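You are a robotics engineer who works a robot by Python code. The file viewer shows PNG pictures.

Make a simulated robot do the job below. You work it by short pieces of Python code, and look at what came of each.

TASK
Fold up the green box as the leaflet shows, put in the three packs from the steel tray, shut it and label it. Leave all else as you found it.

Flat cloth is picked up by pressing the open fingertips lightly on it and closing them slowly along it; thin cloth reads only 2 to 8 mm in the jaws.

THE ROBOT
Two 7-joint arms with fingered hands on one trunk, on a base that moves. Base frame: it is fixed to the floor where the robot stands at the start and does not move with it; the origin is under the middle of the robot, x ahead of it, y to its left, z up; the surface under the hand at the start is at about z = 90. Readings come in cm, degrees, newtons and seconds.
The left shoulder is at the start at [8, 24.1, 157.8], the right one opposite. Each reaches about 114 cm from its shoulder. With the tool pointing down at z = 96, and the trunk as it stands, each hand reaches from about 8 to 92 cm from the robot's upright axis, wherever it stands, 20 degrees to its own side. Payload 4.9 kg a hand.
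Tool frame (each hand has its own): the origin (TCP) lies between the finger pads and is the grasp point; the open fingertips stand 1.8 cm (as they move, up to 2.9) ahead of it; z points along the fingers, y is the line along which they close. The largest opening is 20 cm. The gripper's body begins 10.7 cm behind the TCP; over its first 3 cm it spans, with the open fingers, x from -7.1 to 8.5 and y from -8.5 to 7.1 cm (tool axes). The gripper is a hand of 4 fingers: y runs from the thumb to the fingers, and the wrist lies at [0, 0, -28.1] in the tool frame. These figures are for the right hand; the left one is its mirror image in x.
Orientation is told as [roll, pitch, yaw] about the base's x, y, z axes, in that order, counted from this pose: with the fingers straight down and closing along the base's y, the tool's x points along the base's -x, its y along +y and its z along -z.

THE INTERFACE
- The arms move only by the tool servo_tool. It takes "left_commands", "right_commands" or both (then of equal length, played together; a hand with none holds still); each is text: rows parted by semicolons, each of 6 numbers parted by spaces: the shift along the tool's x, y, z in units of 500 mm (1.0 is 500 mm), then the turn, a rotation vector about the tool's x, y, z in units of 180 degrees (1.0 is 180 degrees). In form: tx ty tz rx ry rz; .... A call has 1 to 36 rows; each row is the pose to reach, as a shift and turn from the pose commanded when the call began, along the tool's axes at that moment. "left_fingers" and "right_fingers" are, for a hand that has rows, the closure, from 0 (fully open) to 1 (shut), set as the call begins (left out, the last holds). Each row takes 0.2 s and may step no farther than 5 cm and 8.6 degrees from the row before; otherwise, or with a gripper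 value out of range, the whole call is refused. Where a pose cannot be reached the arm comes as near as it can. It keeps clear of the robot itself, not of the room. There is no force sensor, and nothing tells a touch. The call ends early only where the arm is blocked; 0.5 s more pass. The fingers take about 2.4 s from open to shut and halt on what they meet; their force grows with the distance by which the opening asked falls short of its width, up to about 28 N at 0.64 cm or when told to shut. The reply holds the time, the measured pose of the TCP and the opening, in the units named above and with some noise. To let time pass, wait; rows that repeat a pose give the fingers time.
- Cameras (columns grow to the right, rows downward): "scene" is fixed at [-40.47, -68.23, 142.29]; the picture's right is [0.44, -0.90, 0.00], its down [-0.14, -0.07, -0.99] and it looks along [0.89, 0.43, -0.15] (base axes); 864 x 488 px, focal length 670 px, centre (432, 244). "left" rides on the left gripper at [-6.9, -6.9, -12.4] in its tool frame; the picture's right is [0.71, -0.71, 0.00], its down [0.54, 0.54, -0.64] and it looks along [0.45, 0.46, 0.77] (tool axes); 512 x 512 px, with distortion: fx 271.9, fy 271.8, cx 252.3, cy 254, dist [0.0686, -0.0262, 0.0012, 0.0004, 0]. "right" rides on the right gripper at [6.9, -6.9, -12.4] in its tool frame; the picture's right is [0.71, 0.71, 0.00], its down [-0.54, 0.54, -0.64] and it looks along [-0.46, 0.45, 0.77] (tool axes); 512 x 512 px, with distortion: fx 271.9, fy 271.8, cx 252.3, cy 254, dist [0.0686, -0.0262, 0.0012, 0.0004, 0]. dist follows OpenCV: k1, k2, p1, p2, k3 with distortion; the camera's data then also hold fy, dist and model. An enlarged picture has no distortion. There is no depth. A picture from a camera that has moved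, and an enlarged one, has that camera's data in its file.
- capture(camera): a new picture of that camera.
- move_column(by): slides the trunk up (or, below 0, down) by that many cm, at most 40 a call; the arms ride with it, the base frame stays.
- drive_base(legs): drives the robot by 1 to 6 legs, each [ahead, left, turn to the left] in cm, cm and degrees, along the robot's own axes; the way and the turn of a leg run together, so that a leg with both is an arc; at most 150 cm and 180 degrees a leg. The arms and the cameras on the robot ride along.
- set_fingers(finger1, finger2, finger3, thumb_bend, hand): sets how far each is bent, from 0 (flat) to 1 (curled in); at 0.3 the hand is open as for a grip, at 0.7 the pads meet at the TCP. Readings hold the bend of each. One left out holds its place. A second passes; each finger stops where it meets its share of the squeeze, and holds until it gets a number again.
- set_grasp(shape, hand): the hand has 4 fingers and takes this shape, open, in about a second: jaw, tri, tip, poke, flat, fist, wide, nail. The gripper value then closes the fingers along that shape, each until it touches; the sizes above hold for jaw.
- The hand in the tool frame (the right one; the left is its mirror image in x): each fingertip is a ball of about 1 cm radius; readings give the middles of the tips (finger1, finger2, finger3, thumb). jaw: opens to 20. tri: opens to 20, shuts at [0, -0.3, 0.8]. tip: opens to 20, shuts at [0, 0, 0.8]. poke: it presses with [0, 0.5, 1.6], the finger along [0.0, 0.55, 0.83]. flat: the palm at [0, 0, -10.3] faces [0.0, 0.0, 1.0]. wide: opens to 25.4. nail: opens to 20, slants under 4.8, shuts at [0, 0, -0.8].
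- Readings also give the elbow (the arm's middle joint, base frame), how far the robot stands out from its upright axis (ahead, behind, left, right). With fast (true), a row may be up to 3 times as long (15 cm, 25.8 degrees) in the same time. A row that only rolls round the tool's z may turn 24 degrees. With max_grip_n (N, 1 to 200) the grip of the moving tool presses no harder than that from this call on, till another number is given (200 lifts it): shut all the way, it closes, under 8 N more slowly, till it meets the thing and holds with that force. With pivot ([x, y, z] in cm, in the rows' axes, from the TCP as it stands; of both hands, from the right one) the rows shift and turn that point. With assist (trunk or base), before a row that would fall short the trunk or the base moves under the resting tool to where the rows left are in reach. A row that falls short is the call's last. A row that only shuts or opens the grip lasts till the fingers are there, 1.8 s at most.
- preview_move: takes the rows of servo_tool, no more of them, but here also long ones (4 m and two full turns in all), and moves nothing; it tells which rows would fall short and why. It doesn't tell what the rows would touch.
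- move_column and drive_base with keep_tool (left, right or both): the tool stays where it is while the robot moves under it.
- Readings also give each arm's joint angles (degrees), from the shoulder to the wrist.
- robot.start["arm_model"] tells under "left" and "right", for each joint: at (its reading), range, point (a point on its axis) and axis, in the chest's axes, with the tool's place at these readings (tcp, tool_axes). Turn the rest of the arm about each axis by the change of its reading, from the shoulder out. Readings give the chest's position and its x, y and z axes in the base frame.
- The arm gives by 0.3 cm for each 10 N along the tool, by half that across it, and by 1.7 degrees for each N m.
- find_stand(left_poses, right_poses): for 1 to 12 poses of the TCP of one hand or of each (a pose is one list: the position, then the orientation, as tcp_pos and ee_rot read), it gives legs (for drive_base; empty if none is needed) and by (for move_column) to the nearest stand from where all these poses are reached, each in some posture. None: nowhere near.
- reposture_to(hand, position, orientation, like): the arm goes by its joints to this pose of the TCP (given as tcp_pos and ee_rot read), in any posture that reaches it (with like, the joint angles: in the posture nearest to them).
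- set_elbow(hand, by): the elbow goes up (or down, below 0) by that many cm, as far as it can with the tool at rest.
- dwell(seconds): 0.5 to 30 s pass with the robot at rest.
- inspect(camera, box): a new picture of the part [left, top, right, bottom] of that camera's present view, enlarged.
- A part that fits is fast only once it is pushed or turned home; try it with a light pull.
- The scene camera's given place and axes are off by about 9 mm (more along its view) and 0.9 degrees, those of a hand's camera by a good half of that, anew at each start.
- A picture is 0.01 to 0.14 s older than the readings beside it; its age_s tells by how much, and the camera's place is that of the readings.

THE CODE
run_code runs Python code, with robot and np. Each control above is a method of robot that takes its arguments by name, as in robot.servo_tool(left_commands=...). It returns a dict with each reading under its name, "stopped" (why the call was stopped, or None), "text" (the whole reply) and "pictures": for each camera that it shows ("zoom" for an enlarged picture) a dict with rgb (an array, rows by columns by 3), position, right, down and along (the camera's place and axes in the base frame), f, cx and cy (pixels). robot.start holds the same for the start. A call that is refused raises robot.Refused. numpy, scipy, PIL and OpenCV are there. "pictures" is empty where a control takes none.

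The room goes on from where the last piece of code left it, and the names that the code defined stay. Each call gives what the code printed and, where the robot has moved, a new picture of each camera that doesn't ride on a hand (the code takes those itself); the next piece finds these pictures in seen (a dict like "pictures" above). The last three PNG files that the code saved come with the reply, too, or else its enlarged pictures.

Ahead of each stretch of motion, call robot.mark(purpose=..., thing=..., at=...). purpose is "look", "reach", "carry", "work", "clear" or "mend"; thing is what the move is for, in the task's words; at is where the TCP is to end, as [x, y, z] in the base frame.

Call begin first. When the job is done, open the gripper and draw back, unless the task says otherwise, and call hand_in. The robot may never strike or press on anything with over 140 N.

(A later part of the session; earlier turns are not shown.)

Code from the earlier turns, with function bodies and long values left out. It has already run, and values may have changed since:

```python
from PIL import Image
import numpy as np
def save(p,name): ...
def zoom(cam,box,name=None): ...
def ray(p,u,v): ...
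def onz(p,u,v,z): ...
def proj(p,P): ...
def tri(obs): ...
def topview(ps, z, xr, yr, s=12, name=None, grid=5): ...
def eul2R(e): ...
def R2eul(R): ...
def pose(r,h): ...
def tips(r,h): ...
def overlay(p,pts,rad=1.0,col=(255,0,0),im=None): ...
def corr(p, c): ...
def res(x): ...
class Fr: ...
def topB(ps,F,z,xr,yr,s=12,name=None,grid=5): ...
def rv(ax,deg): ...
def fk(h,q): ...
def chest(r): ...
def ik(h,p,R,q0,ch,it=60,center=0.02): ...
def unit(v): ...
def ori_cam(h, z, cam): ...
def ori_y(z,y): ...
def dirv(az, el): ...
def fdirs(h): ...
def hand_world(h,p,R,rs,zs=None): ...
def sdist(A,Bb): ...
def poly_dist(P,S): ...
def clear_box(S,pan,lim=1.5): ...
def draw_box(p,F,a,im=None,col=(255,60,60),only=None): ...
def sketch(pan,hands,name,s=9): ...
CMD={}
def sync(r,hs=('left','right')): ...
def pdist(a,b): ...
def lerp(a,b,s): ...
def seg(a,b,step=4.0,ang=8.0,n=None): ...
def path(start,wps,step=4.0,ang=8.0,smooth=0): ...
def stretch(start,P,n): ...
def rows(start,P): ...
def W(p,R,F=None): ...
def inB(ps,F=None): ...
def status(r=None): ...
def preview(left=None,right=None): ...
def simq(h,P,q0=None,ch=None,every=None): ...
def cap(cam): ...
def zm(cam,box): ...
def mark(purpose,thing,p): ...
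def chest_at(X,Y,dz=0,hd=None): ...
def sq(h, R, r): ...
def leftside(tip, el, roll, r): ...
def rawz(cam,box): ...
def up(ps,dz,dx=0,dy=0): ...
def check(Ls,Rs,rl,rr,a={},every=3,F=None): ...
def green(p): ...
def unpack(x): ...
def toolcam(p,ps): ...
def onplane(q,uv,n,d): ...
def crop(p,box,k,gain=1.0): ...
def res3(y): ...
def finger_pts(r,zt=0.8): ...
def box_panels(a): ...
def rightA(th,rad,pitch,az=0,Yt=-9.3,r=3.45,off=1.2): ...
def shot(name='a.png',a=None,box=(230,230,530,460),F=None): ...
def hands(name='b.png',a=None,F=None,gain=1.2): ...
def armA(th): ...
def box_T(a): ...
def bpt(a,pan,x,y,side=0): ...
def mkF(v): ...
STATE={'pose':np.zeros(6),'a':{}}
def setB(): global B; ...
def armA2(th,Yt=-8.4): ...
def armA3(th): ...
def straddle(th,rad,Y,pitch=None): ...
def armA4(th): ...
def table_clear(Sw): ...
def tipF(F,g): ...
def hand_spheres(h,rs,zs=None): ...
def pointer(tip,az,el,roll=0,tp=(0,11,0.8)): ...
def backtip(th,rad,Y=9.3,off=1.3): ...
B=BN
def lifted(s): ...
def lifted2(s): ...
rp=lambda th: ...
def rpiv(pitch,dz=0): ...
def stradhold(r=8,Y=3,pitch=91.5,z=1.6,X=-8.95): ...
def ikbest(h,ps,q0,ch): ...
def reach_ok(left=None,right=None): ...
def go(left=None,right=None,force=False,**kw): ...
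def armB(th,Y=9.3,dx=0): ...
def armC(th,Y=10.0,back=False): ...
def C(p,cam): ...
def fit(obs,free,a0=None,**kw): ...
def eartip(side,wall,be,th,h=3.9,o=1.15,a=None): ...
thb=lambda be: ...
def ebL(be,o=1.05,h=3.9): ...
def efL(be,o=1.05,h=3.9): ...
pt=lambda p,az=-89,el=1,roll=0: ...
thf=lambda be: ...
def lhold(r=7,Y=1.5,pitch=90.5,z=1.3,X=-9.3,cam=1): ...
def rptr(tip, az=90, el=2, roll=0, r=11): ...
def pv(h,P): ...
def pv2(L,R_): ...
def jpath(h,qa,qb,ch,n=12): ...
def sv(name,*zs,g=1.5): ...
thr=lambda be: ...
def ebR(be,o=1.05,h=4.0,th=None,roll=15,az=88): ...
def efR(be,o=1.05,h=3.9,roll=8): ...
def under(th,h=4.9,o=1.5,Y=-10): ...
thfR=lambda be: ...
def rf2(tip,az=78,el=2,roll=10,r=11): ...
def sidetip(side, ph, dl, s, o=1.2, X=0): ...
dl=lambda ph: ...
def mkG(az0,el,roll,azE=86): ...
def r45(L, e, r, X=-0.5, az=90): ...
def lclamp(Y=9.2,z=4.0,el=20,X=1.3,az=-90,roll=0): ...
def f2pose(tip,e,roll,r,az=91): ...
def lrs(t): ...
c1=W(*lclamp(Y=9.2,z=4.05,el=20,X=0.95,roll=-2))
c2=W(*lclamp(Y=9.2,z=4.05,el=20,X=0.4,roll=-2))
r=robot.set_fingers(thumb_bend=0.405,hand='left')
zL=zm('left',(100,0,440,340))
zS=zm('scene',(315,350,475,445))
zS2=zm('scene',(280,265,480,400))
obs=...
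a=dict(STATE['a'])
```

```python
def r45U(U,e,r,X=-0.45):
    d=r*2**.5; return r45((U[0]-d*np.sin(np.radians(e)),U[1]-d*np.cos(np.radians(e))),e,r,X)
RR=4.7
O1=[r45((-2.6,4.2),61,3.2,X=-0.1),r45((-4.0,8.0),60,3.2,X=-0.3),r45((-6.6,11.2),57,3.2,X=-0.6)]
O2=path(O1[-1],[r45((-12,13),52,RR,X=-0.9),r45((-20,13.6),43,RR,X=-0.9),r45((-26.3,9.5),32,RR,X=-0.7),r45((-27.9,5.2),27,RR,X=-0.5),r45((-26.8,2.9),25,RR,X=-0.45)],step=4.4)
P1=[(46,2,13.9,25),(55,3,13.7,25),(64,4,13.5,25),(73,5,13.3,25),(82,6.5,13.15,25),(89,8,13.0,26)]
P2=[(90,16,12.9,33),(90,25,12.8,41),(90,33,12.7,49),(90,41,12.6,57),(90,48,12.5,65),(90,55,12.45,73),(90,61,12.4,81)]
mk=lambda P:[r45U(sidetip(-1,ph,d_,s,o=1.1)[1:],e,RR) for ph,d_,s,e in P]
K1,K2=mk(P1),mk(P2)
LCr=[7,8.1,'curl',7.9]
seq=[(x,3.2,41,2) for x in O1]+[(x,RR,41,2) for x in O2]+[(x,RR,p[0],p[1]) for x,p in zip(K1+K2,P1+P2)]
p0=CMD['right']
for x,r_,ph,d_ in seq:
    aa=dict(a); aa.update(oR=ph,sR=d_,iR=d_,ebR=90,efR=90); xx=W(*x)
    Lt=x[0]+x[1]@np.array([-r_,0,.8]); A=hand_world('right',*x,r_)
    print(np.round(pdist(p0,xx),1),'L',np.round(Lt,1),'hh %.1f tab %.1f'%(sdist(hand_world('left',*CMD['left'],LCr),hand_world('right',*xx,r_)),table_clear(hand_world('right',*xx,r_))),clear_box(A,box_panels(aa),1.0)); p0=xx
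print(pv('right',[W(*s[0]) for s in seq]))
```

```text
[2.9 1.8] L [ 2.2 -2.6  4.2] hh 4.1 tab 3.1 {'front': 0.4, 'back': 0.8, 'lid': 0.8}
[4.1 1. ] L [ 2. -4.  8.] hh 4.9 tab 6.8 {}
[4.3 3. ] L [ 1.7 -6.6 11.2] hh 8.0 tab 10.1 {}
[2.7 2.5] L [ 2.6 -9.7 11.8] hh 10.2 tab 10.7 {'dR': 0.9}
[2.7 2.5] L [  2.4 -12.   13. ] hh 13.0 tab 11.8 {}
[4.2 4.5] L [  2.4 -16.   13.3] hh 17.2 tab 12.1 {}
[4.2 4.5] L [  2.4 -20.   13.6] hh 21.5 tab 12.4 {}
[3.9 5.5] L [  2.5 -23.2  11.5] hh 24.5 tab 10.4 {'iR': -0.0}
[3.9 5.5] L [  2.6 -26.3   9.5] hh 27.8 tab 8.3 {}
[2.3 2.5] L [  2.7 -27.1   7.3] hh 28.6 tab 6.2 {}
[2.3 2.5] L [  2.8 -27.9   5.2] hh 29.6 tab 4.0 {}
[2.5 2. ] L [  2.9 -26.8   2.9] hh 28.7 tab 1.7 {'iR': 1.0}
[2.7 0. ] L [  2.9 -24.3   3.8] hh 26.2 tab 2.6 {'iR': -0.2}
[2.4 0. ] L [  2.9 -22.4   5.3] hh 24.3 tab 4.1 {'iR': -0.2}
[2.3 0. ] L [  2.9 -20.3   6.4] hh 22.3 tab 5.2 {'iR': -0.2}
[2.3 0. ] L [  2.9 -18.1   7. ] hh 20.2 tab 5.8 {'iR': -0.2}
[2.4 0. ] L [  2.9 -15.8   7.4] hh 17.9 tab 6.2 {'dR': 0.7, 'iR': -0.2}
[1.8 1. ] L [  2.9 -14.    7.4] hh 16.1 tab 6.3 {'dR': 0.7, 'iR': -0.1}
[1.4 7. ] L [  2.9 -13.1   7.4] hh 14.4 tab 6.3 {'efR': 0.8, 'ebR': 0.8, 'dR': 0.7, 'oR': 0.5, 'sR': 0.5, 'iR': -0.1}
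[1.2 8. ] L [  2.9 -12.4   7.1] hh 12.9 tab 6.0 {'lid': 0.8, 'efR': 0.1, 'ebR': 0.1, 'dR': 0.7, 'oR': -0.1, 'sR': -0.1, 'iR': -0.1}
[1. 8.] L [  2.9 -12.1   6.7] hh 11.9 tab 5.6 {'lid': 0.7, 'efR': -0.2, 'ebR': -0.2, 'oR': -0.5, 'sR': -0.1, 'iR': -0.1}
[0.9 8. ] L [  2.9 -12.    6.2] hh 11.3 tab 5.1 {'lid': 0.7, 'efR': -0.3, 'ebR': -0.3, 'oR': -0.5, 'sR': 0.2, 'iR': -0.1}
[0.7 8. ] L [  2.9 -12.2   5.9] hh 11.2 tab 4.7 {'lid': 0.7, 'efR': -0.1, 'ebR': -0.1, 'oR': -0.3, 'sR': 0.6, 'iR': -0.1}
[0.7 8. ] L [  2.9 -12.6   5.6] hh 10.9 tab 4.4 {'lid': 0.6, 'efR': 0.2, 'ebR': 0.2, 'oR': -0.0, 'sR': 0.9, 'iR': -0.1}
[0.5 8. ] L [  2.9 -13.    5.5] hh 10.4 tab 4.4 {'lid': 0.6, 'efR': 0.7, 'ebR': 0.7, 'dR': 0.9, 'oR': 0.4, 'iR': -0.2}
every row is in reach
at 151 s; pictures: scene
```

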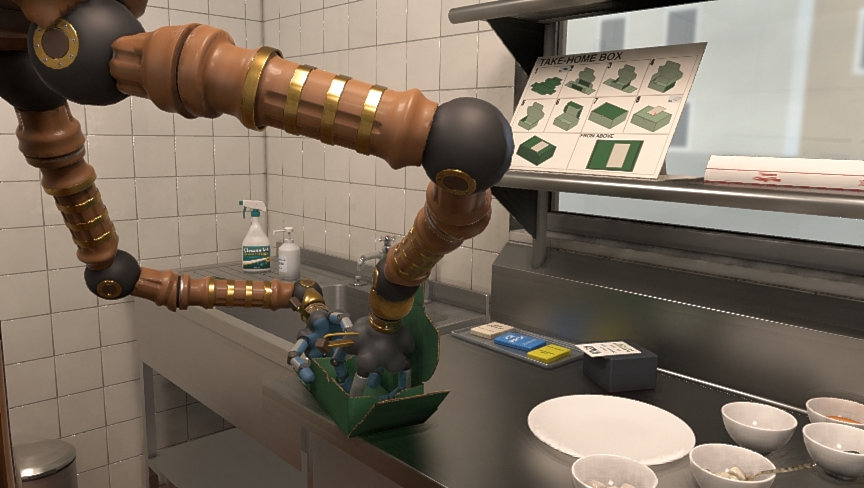

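```python
O2=path(O1[-1],[r45((-12,13),52,RR,X=-0.9),r45((-20.3,14.4),44,RR,X=-0.9),r45((-24.4,13.4),38,RR,X=-0.8),r45((-27.3,10),32,RR,X=-0.7),r45((-28.2,5.6),27,RR,X=-0.5),r45((-26.9,3.0),25,RR,X=-0.45)],step=4.7)
for x in O2: print(clear_box(hand_world('right',*x,RR),box_panels(a),1.5),end=' ')
S1=[W(*x) for x in O1]; S2=[W(*x) for x in O2]
mark('clear','green box: right hand out of the box',S1[-1][0])
r=go(None,S1,max_grip_n=28)
mark('reach','green box: right side wall',S2[-1][0])
r=go(None,S2,rf=1-2*(RR-1)/20)
print(np.round(B.b(tips(r,'right')),1)); print(np.round(B.b(tips(r,'left')),1))
ps=hands('b.png',a); z=shot('c.png',a,(280,265,500,465))
```

```text
{'lid': 1.1, 'tuck': 1.1, 'dR': 0.9} {'tuck': 1.3, 'dR': 1.2} {} {} {} {} {} {'iR': 0.9} left B [ 0.05 10.04  4.48] err [-0.11 -0.01  0.15] [-0.01  0.14 -0.13] w 10.27 q [59.1, 27.2, -82.7, 80.5, 97.7, -78.0, 0.8] bend [0.46, 0.43, 1.0, 0.4]
right B [-0.08 -5.08 13.  ] err [ 0.52  0.05 -0.11] [-0.15  0.06 -0.1 ] w 4.46 q [56.9, 89.6, -125.5, 121.0, 80.1, -28.3, 27.4] bend [0.61, 0.61, 0.6, 0.61]
t 151.9 stopped None
left B [ 0.02 10.    4.48] err [-0.14 -0.05  0.15] [-0.01  0.11  0.06] w 10.21 q [59.0, 27.3, -82.6, 80.2, 97.8, -78.0, 0.6] bend [0.46, 0.42, 1.0, 0.4]
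right B [ -0.48 -25.92   6.28] err [-0.03  0.3  -0.07] [-0.05  0.07 -0.08] w 7.17 q [94.8, 60.0, -118.5, 90.8, 129.8, -61.4, -60.0] bend [0.55, 0.55, 0.55, 0.56]
t 154.8 stopped None
[[ -3.7 -23.8   8.9]
 [  2.8 -23.8   9. ]
 [  2.8 -26.5   2.9]
 [ -3.7 -26.6   3. ]]
[[ 0.4  6.9 10.7]
 [ 7.7  9.   3.8]
 [-0.  14.6  8.9]
 [-9.4  8.8  4.5]]
at 155 s; pictures: scene, b.png, c.png
```

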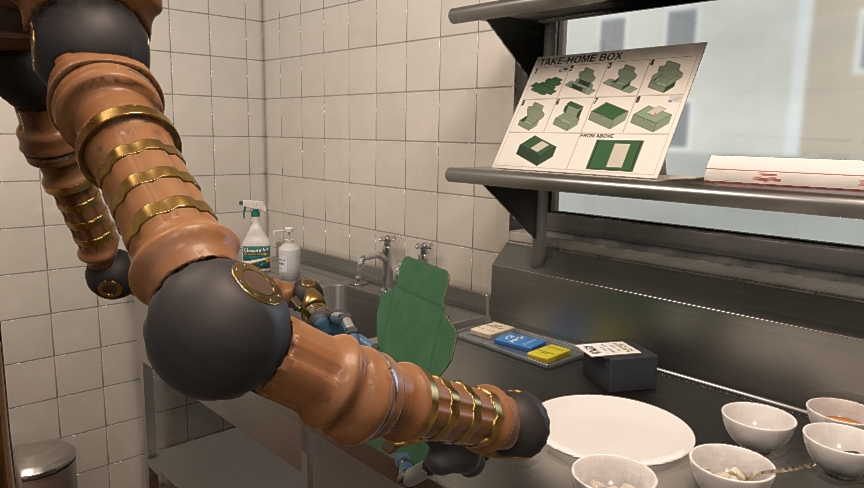

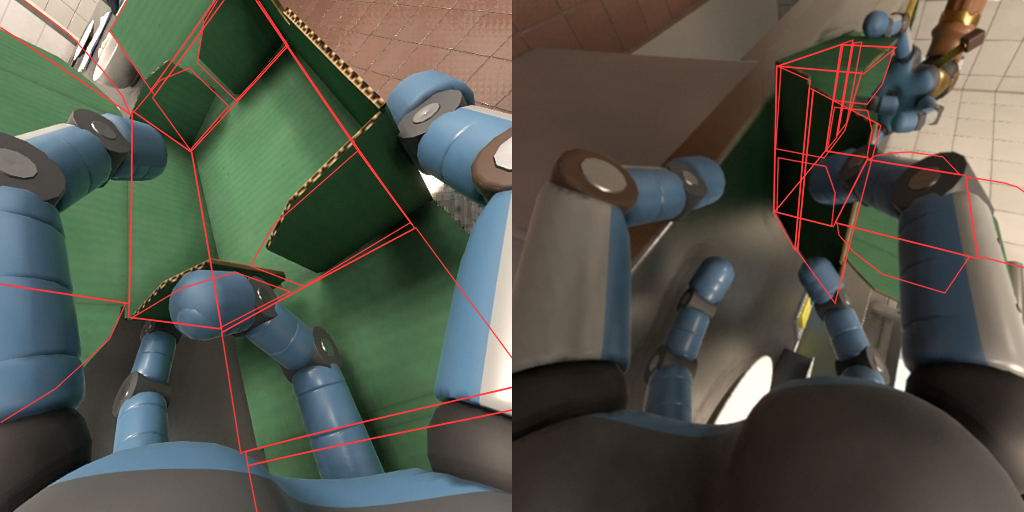

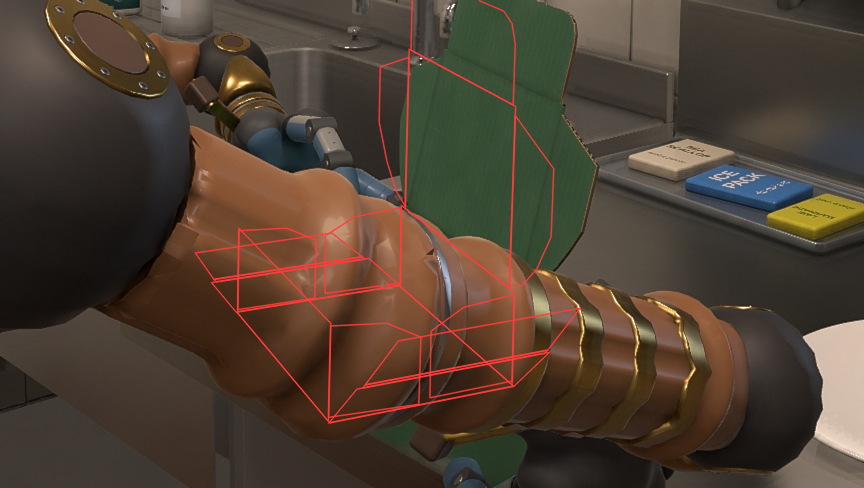

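```python
mark('work','green box: hold the front and back walls upright',CMD['left'][0])
r=robot.set_fingers(thumb_bend=0.475,hand='left'); print(r['left_bend'],r['clock'],r['left_fingertips'])
print(np.round(B.b(tips(r,'left')),1))
ps=hands('b.png',a); z=shot('c.png',a,(280,245,500,465))
```

```text
[0.46, 0.41, 1.0, 0.46] 155.7 [[-6.96, 0.0, 0.79], [-0.13, 8.12, 1.23], [-2.58, 0.0, -5.84], [0.02, -7.81, 0.99]]
[[ 0.4  6.9 10.8]
 [ 8.2  9.1  3.9]
 [ 0.  14.6  8.9]
 [-7.7  8.8  4.4]]
at 156 s; pictures: scene, b.png, c.png
```

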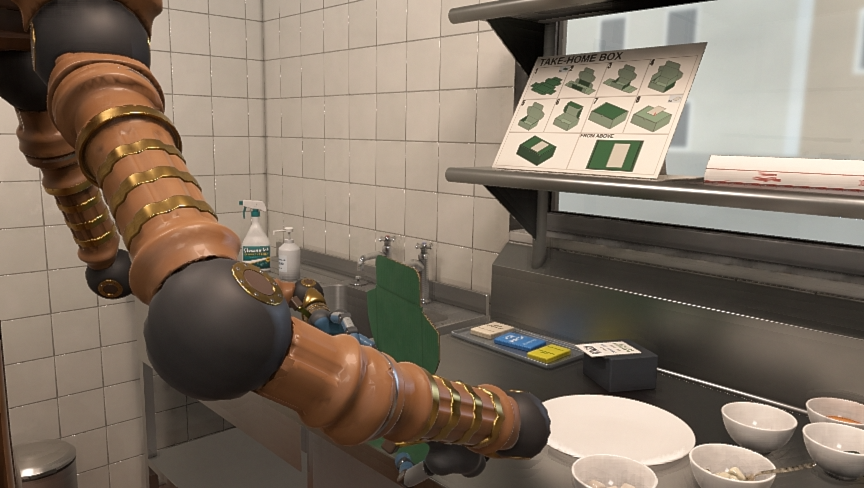

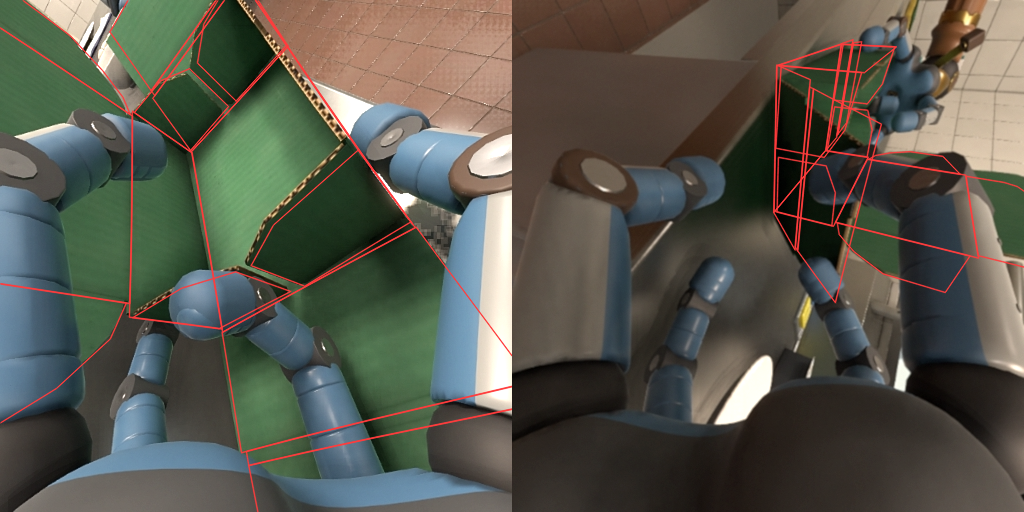

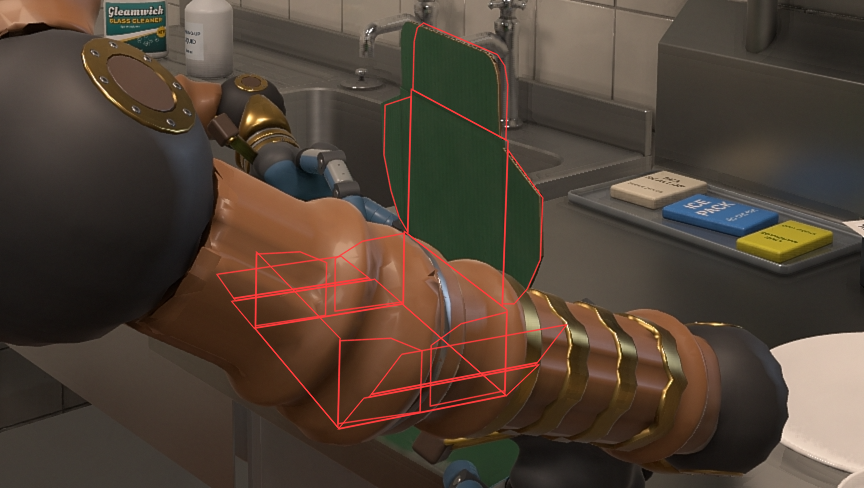

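```python
zL=zm('left',(110,0,450,340)); zR=zm('right',(240,10,440,210)); zL2=zm('left',(120,0,320,200))
sv('a.png',zL,zL2,g=1.6); sv('b.png',zR,g=2.4)
```

```text
at 156 s; pictures: a.png, b.png
```

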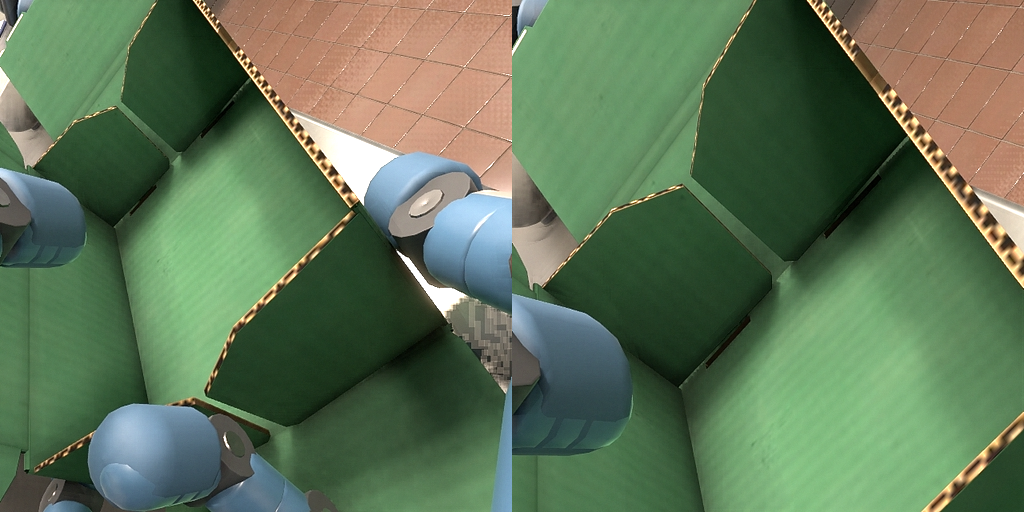

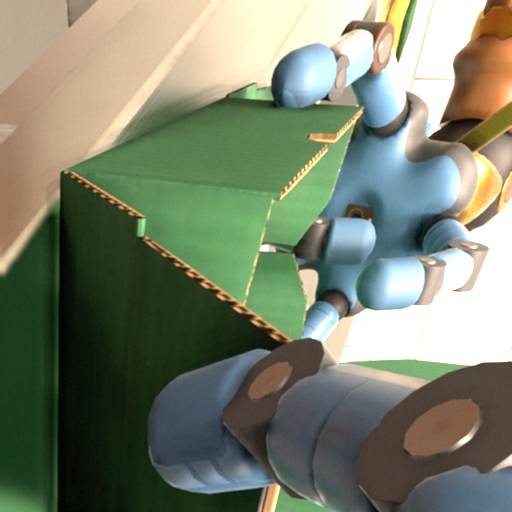

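```python
obs=[(zL,(355,209),'efL',-14.2,11,0),(zL,(207,392),'efL',-12.5,17.6,0),(zL,(288,425),'efL',-7.4,17.6,0),(zL,(34,471),'ebL',14.2,11,0),(zL,(447,323),'base',-7.15,11.15,1),
(zL2,(693-512,176),'efR',-12.5,-17.6,0),(zL2,(790-512,261),'efR',-7.4,-17.6,0),(zL2,(683-512,185),'ebR',12.5,-17.6,0),(zL2,(773-512,281),'ebR',7.4,-17.6,0),(zL2,(545-512,287),'ebR',14.2,-11,0),(zL2,(728-512,341),'base',3.75,-10.6,1),(zL2,(853-512,207),'base',-3.75,-10.6,1),
(zR,(64,172),'oR',-7.2,-11.3,0),(zR,(141,217),'oR',-7.2,-18.4,0),(zR,(277,197),'efR',-14.2,-11,0),(zR,(361,108),'efL',-14.2,11,0),(zR,(292,341),'iR',-6.5,-26.2,0)]
F,af=fit(obs,['oR','b','f','efL','ebR','efR'],dict(a,f=92,b=90))
setB(); a=dict(STATE['a'])
ps=hands('b.png',a)
```

```text
pose [-4.26 -5.45  0.07 -8.49  0.04 -0.03] {'oR': (np.float64(39.2), np.float64(0.7)), 'b': (np.float64(92.0), np.float64(0.7)), 'f': (np.float64(91.9), np.float64(0.6)), 'efL': (np.float64(88.1), np.float64(1.1)), 'ebR': (np.float64(86.4), np.float64(2.4)), 'efR': (np.float64(86.4), np.float64(2.1))} res mm [1.9 0.6 0.7 0.2 2.4 1.3 1.1 0.5 2.2 1.3 0.3 0.8 1.6 2.  1.  1.7 3.8]
at 156 s; pictures: b.png
```

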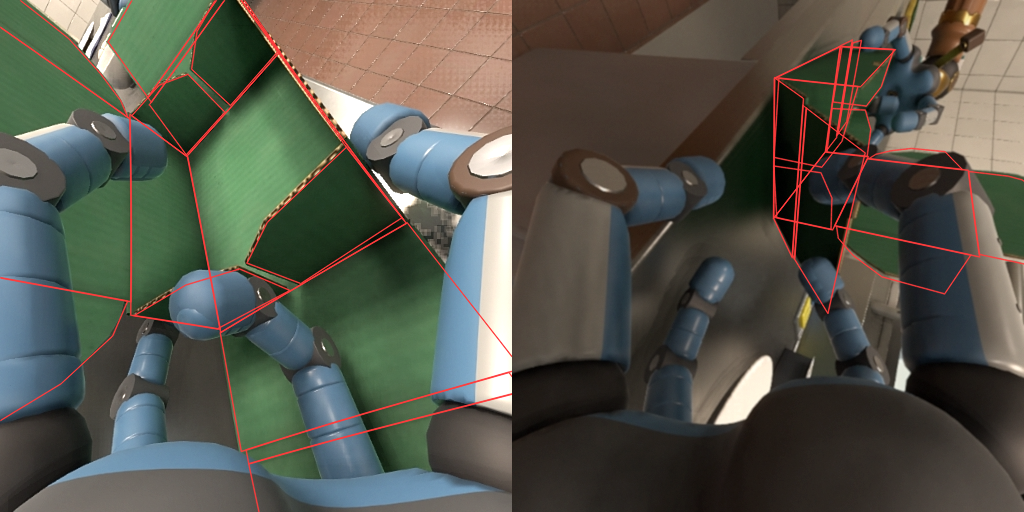

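```python
r=robot.set_fingers(thumb_bend=0.445,hand='left'); print(r['left_bend'],r['clock'],r['left_fingertips'])
ps=hands('b.png',a); z=shot('c.png',a,(350,245,470,385))
zL=zm('left',(110,0,450,340)); zL2=zm('left',(120,0,320,200)); sv('a.png',zL,zL2,g=1.6)
```

```text
[0.46, 0.4, 1.0, 0.42] 157.3 [[-6.96, 0.0, 0.79], [-0.09, 8.4, 1.32], [-2.58, 0.0, -5.84], [-0.04, -8.87, 0.98]]
at 157 s; pictures: scene, b.png, c.png, a.png
```

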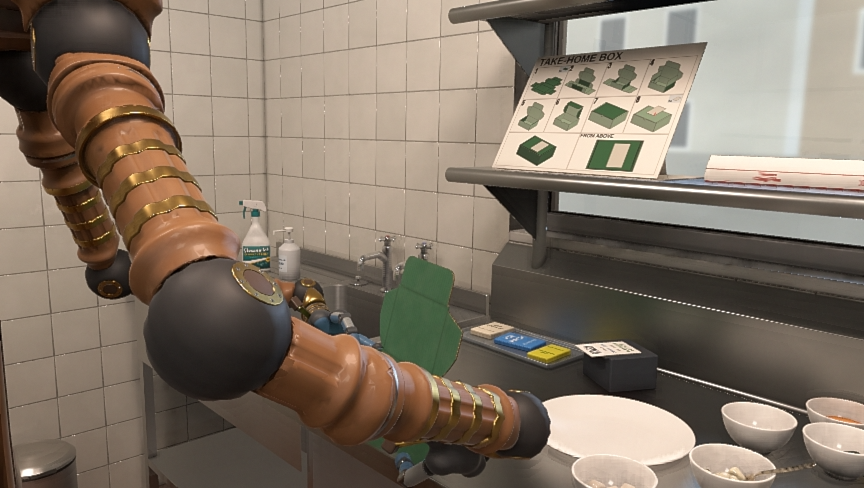

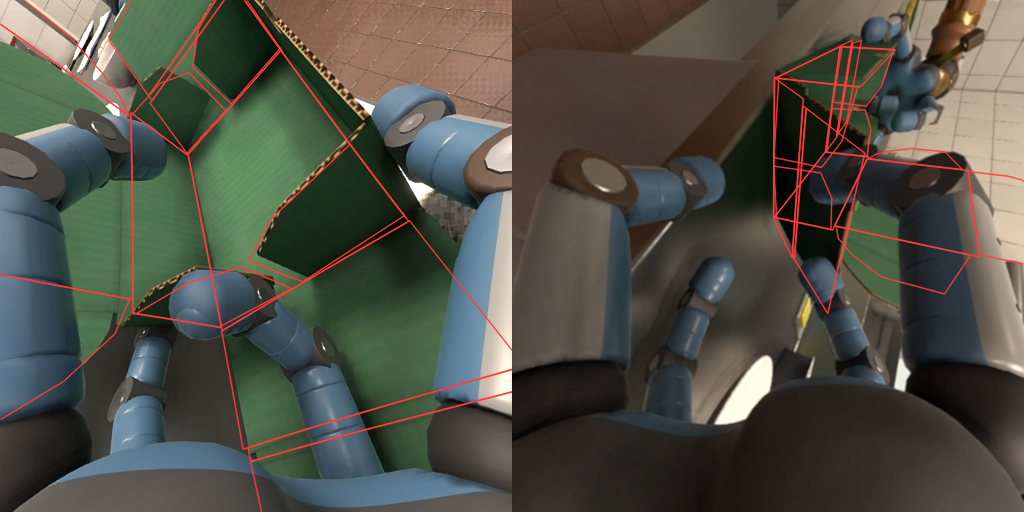

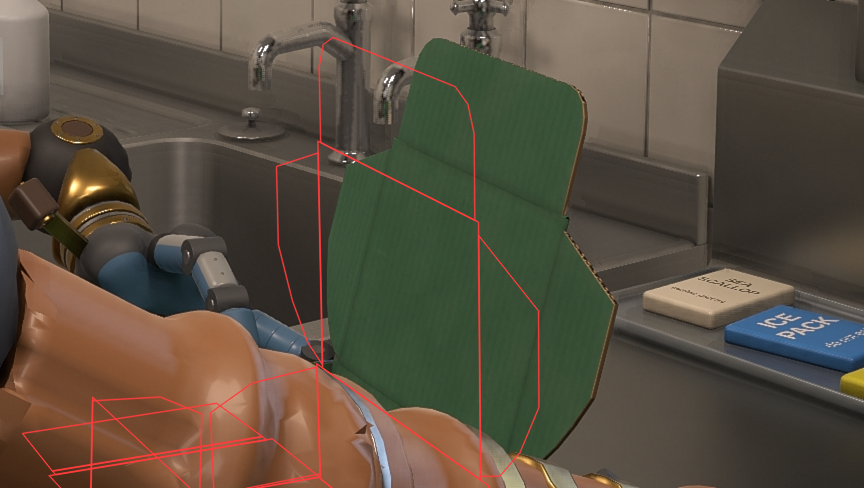

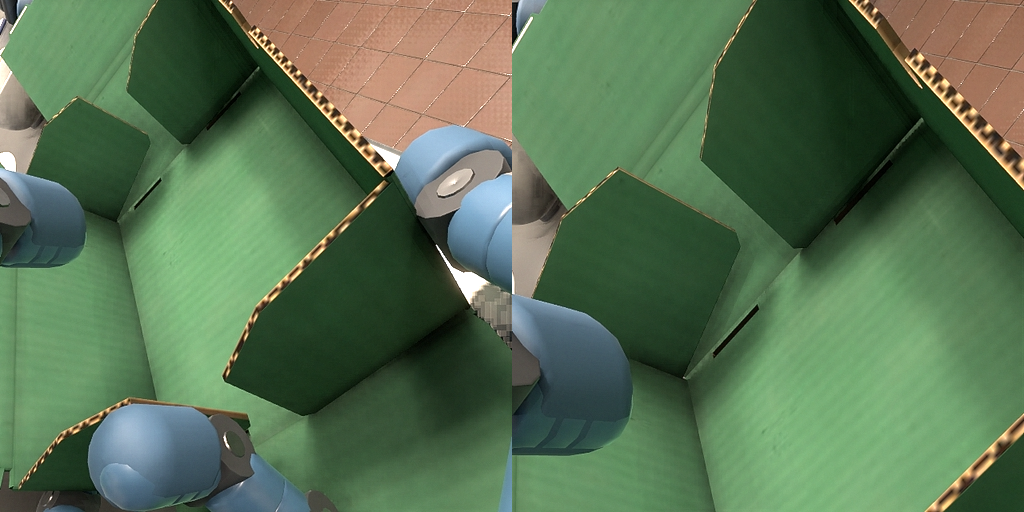

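```python
mark('mend','green box: front and back walls upright again',CMD['left'][0])
r=robot.set_fingers(thumb_bend=0.495,hand='left'); print(r['left_bend'],r['clock'],r['left_fingertips'])
ps=hands('b.png',a); z=shot('c.png',a,(350,245,470,385))
zL=zm('left',(110,0,450,340)); zL2=zm('left',(120,0,320,200)); sv('a.png',zL,zL2,g=1.6)
```

```text
[0.46, 0.38, 1.0, 0.48] 158.2 [[-6.96, 0.0, 0.79], [-0.16, 8.81, 1.21], [-2.58, 0.0, -5.84], [0.0, -7.04, 1.0]]
at 158 s; pictures: scene, b.png, c.png, a.png
```

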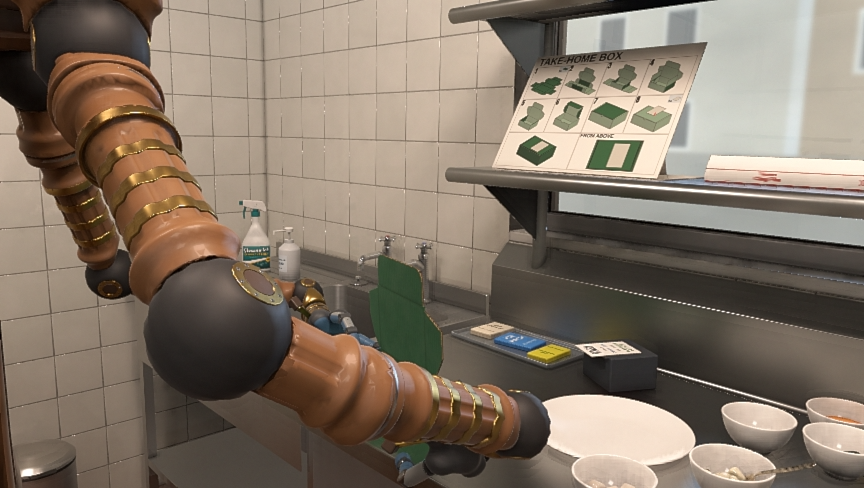

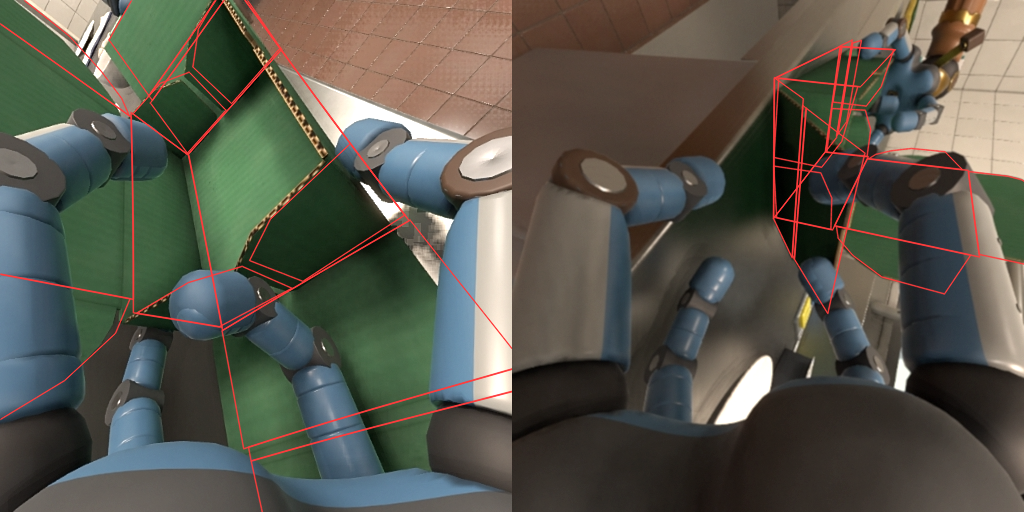

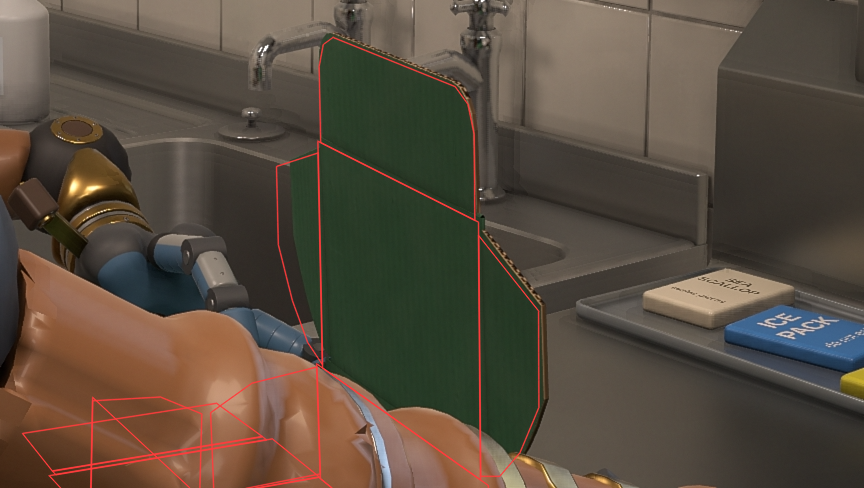

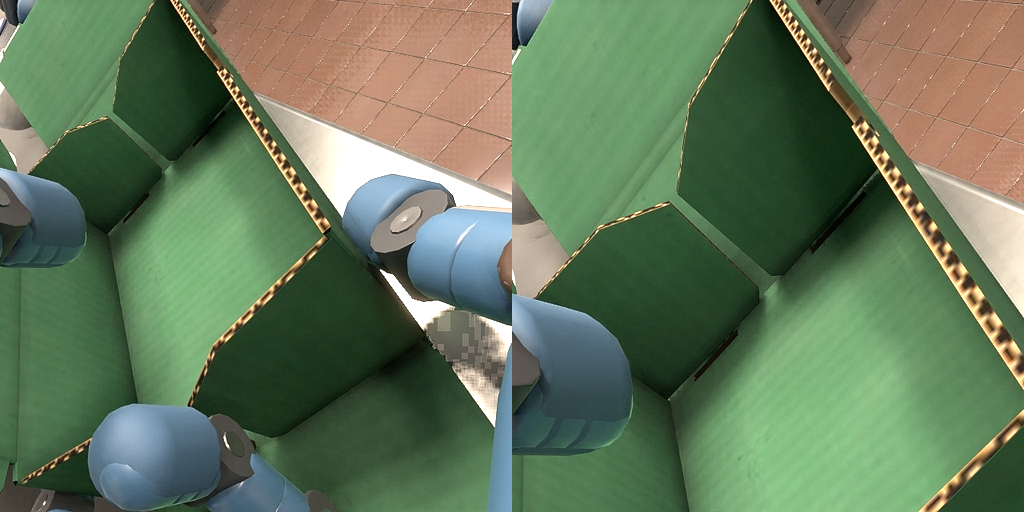

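```python
zR=zm('right',(240,10,440,210))
obs=[(zL,(328,233),'efL',-14.2,11,0),(zL,(274,437),'efL',-7.4,17.6,0),(zL,(16,483),'ebL',14.2,11,0),(zL,(424,338),'base',-7.15,11.15,1),
(zL2,(679-512,193),'efR',-12.5,-17.6,0),(zL2,(779-512,275),'efR',-7.4,-17.6,0),(zL2,(669-512,202),'ebR',12.5,-17.6,0),(zL2,(760-512,296),'ebR',7.4,-17.6,0),(zL2,(716-512,355),'base',3.75,-10.6,1),(zL2,(838-512,223),'base',-3.75,-10.6,1),
(z,(543,306),'dR',25.2,-16.4,0),(z,(546,400),'dR',20.3,-16.4,0),(z,(483,217),'lid',28.1,-10.05,0)]
F,af=fit(obs,['b','f','efL','ebR','efR','l'],dict(a,f=92,b=92,dR=0))
setB(); a=dict(STATE['a'])
im=np.clip(zR['rgb']*2.2,0,255).astype(np.uint8); Image.fromarray(draw_box(zR,B,a,im)).save('a.png')
print(np.round(B.b(tips(r,'left')),1)); print(np.round(B.b(tips(r,'right')),1))
from scipy.optimize import brentq
def P2f(es,YL=-12.62):
    o=[]
    for e,s in es:
        g=lambda d_:sidetip(-1,90,d_,s,o=1.05)[1]-RR*2**.5*np.sin(np.radians(e))-YL
        o.append((90,brentq(g,0,52) if g(52)>0 else None,s,e))
    return o
print(P2f([(34,12.9),(42,12.85),(50,12.8),(58,12.7),(66,12.6),(70,12.5)]))
```

```text
pose [-3.26 -5.42  0.15 -8.3  -0.1   0.07] {'b': (np.float64(91.6), np.float64(0.8)), 'f': (np.float64(91.3), np.float64(0.8)), 'efL': (np.float64(87.1), np.float64(1.2)), 'ebR': (np.float64(87.4), np.float64(2.5)), 'efR': (np.float64(88.1), np.float64(3.2)), 'l': (np.float64(3.1), np.float64(1.3))} res mm [1.1 0.4 1.7 2.1 1.3 1.4 0.5 2.1 0.5 0.8 1.1 2.4 1.5]
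[[-0.9  7.1 10.8]
 [ 7.7  9.1  4. ]
 [-1.  14.8  9. ]
 [-8.2  9.2  4.4]]
[[ -5.9 -23.6   8.9]
 [  0.6 -23.8   9. ]
 [  0.6 -26.5   2.9]
 [ -6.  -26.4   3. ]]
[(90, 18.95627181726481, 12.9, 34), (90, 23.71935214564127, 12.85, 42), (90, 28.523280206992457, 12.8, 50), (90, 33.8416689085267, 12.7, 58), (90, 39.72981900472368, 12.6, 66), (90, 44.137231649680984, 12.5, 70)]
at 158 s; pictures: a.png
```

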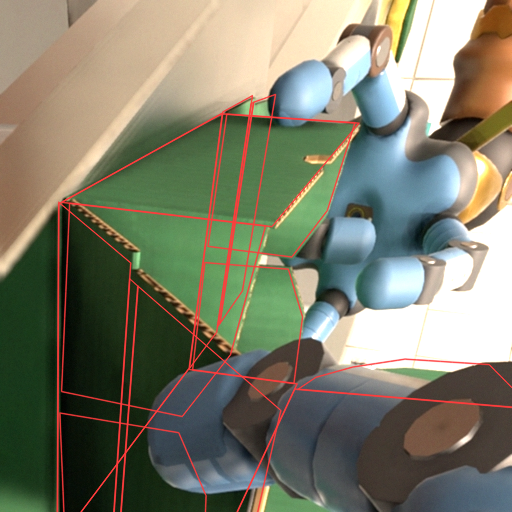

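```python
zR2=zm('right',(250,140,510,400)); im=np.clip(zR2['rgb']*2.0,0,255).astype(np.uint8)
Image.fromarray(np.hstack([im,draw_box(zR2,B,a,im.copy())])).save('a.png')
zL3=zm('left',(0,0,200,200)); im=np.clip(zL3['rgb']*1.3,0,255).astype(np.uint8)
Image.fromarray(np.hstack([im,draw_box(zL3,B,a,im.copy())])).save('b.png'); sv('c.png',zR,g=2.2)
```

```text
at 158 s; pictures: a.png, b.png, c.png
```

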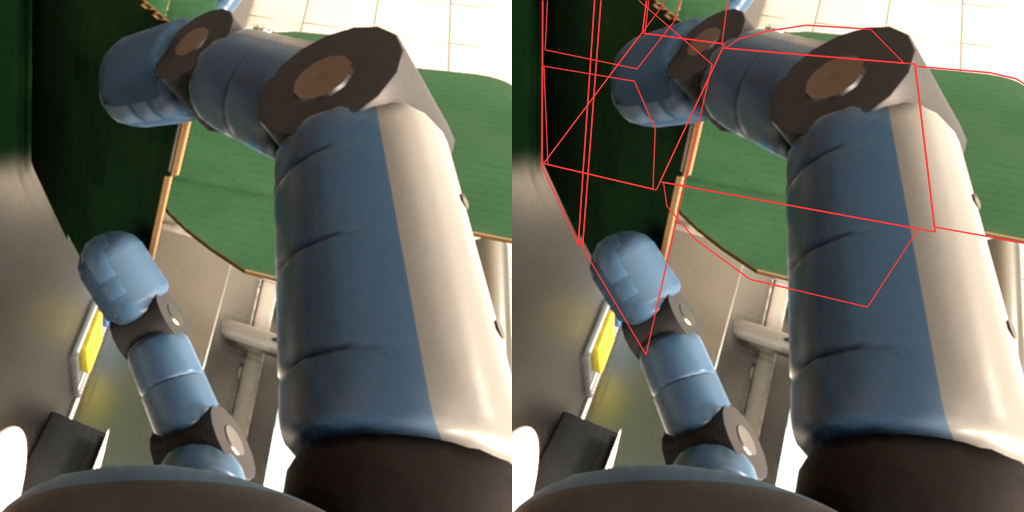

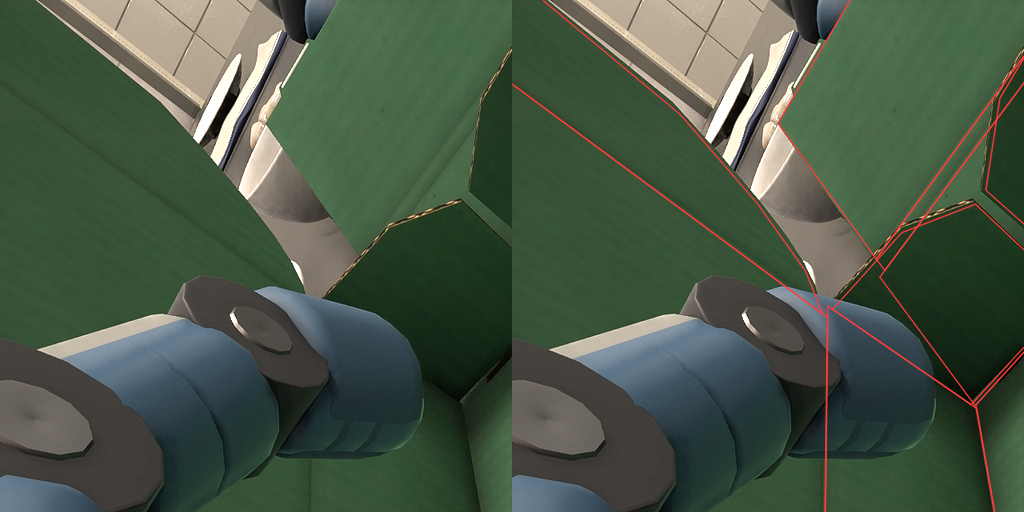

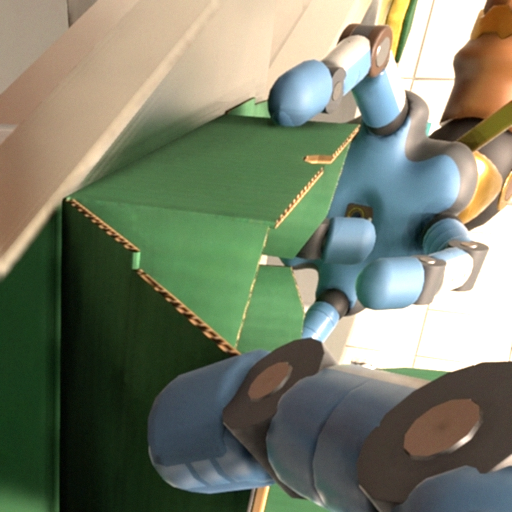

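```python
STATE['pose']=np.array([-3.35,-5.35,0,-8.6,0,0.]); setB(); a['l']=2
P1=[(39,2,14.0,25),(47,2,13.85,25),(56,3,13.65,25),(65,4,13.45,25),(74,5,13.25,25)]
K=[W(*x) for x in mk(P1)]
print([np.round(pdist(x,y),1) for x,y in zip([CMD['right']]+K,K)])
mark('work','green box: fold the right side wall up',K[-1][0])
r=go(None,K)
print(np.round(B.b(tips(r,'right')),1)); print(np.round(B.b(tips(r,'left')),1))
a.update(oR=74,sR=5,iR=5)
ps=hands('b.png',a); z=shot('c.png',a,(280,245,500,465))
```

```text
[array([2.5, 1.5]), array([1.9, 0. ]), array([2.4, 0. ]), array([2.3, 0. ]), array([2.3, 0. ])]
left B [-0.98 10.44  4.63] err [-0.    0.36  0.3 ] [-0.01  0.11  0.06] w 8.44 q [59.1, 27.4, -82.5, 80.1, 97.9, -78.2, 0.5] bend [0.46, 0.39, 1.0, 0.47]
right B [ -0.36 -17.25  10.39] err [ 0.09 -0.03 -0.03] [-0.01  0.16 -0.03] w 7.2 q [88.4, 61.1, -117.2, 98.4, 128.0, -53.5, -50.9] bend [0.56, 0.56, 0.55, 0.56]
t 159.7 stopped None
[[ -3.6 -15.2  13.1]
 [  3.  -15.2  12.9]
 [  2.9 -17.9   7. ]
 [ -3.6 -17.8   7. ]]
[[-0.7  7.3 10.9]
 [ 7.8  9.4  4.2]
 [-0.9 15.   9. ]
 [-8.   9.4  4.5]]
at 160 s; pictures: scene, b.png, c.png
```

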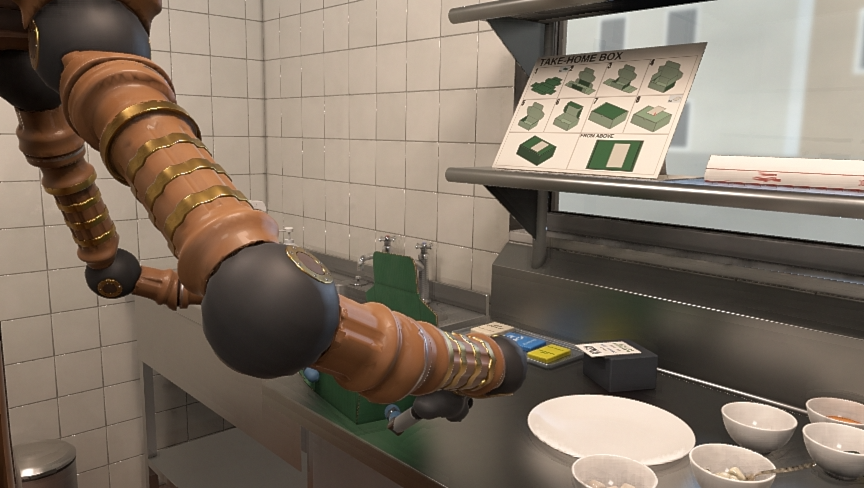

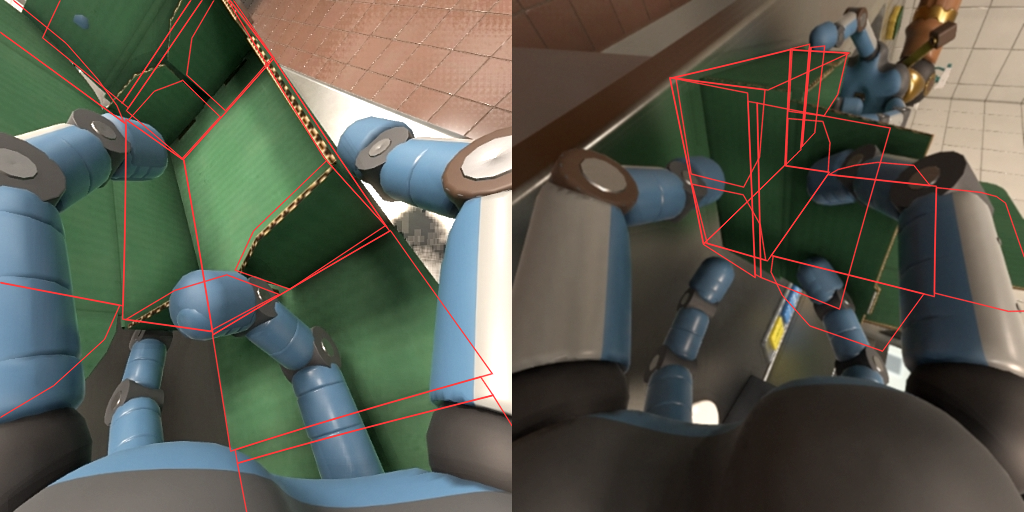

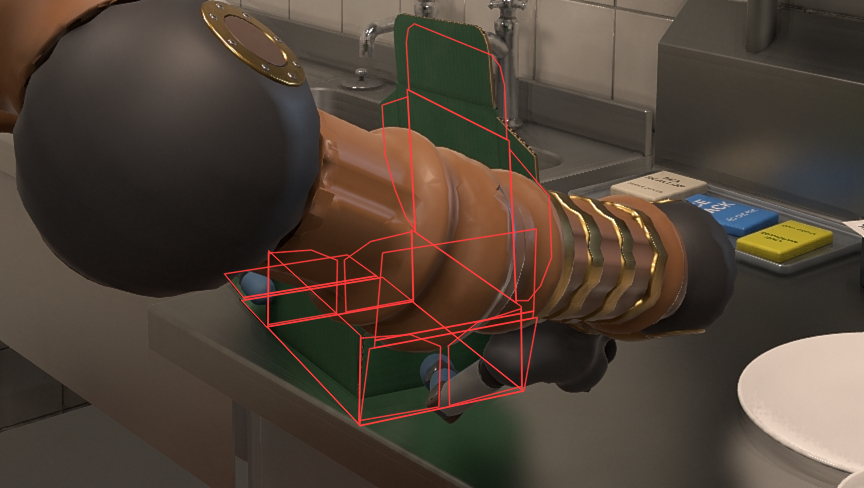

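```python
zL3=zm('left',(0,0,200,200)); zR2=zm('right',(260,170,460,370)); zR=zm('right',(140,30,440,330))
sv('a.png',zL3,zR2,g=2.2); sv('b.png',zR,zm('left',(110,0,450,340)),g=2.2); zS=zm('scene',(300,340,460,440)); sv('c.png',zS,g=2)
```

```text
at 160 s; pictures: a.png, b.png, c.png
```

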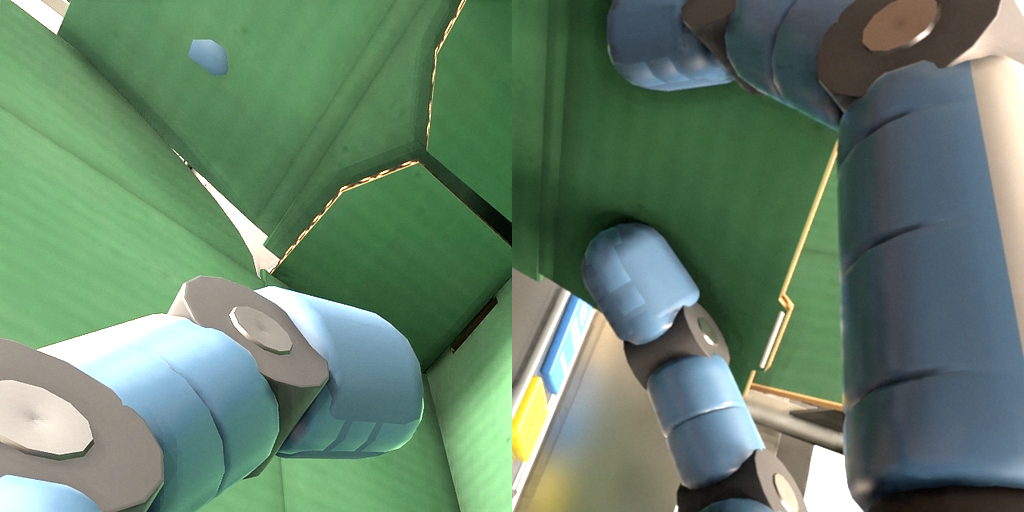

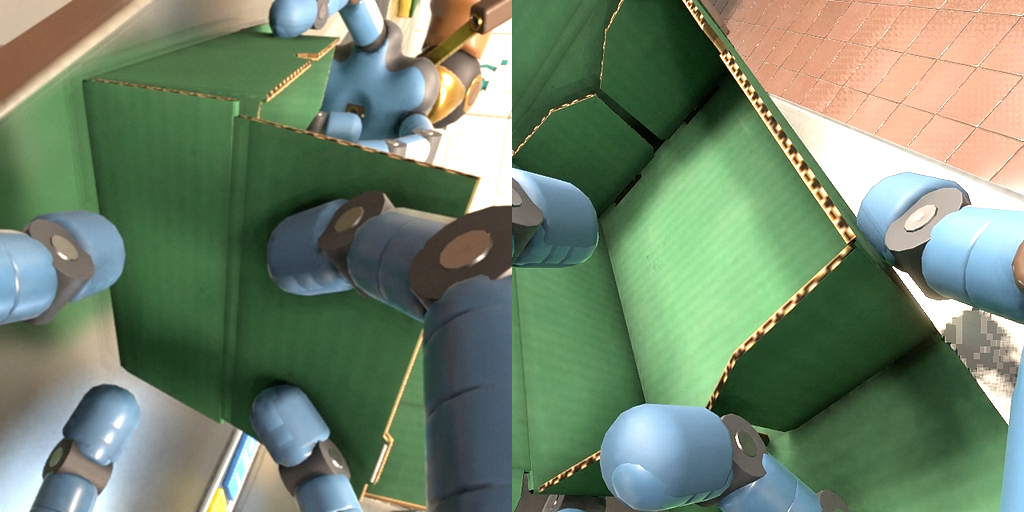

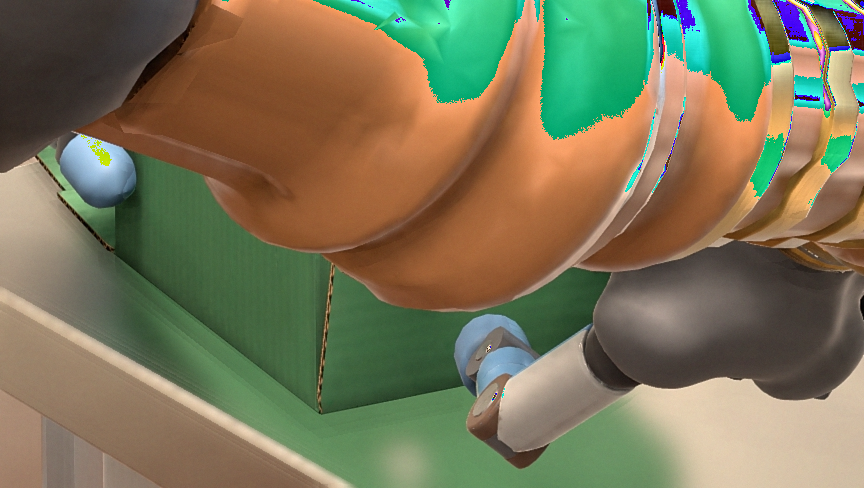

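```python
z1=zm('right',(320,280,400,360)); z2=zm('left',(0,0,90,90))
sv('a.png',z1,z2,g=2.0)
zLb=zm('left',(110,0,450,340))
obs=[(zR,(85,80),'oR',-7.2,-11.3,-1),(zR,(238,100),'oR',-7.2,-18.4,-1),(zR,(476,177),'iR',-6.5,-26.2,-1),(zR,(122,366),'oR',7.2,-11.3,-1),(zR,(222,419),'oR',7.2,-18.4,-1),(zR2,(750-512,372),'iR',6.5,-26.2,-1),(zR,(263,98),'efR',-14.2,-11,0),(zR,(338,40),'efL',-14.2,11,0),
(zLb,(850-512,242),'efL',-14.2,11,0),(zLb,(797-512,430),'efL',-7.4,17.6,0),(zLb,(535-512,491),'ebL',14.2,11,0),(zLb,(600-512,92),'efR',-12.5,-17.6,0),(zL3,(276,270),'ebR',14.2,-11,0),(zL3,(418,160),'ebR',12.5,-17.6,0),(zL3,(268,250),'oR',7.2,-18.4,1),(zL3,(60,35),'iR',6.5,-26.2,1),
(zS,(320,411),'oR',-7.2,-11.3,0),(zS,(112,250),'oL',-7.2,11.3,0)]
F,af=fit(obs,['oR','iR','b','f','efR','ebR'],dict(a,oR=70,sR=3,iR=3),ps=(50,50,50,50,50,50))
ps=hands('b.png',af,F)
```

```text
pose [-3.55 -5.15  1.16 -8.27 -0.1  -4.95] {'oR': (np.float64(75.2), np.float64(1.1)), 'iR': (np.float64(-14.6), np.float64(2.7)), 'b': (np.float64(92.2), np.float64(1.0)), 'f': (np.float64(92.7), np.float64(1.0)), 'efR': (np.float64(91.4), np.float64(3.6)), 'ebR': (np.float64(87.2), np.float64(2.6))} res mm [3.2 0.8 1.9 2.5 0.6 7.4 2.5 2.4 1.7 2.5 0.4 2.6 2.  1.5 2.1 4.3 2.  2.1]
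at 160 s; pictures: a.png, b.png
```

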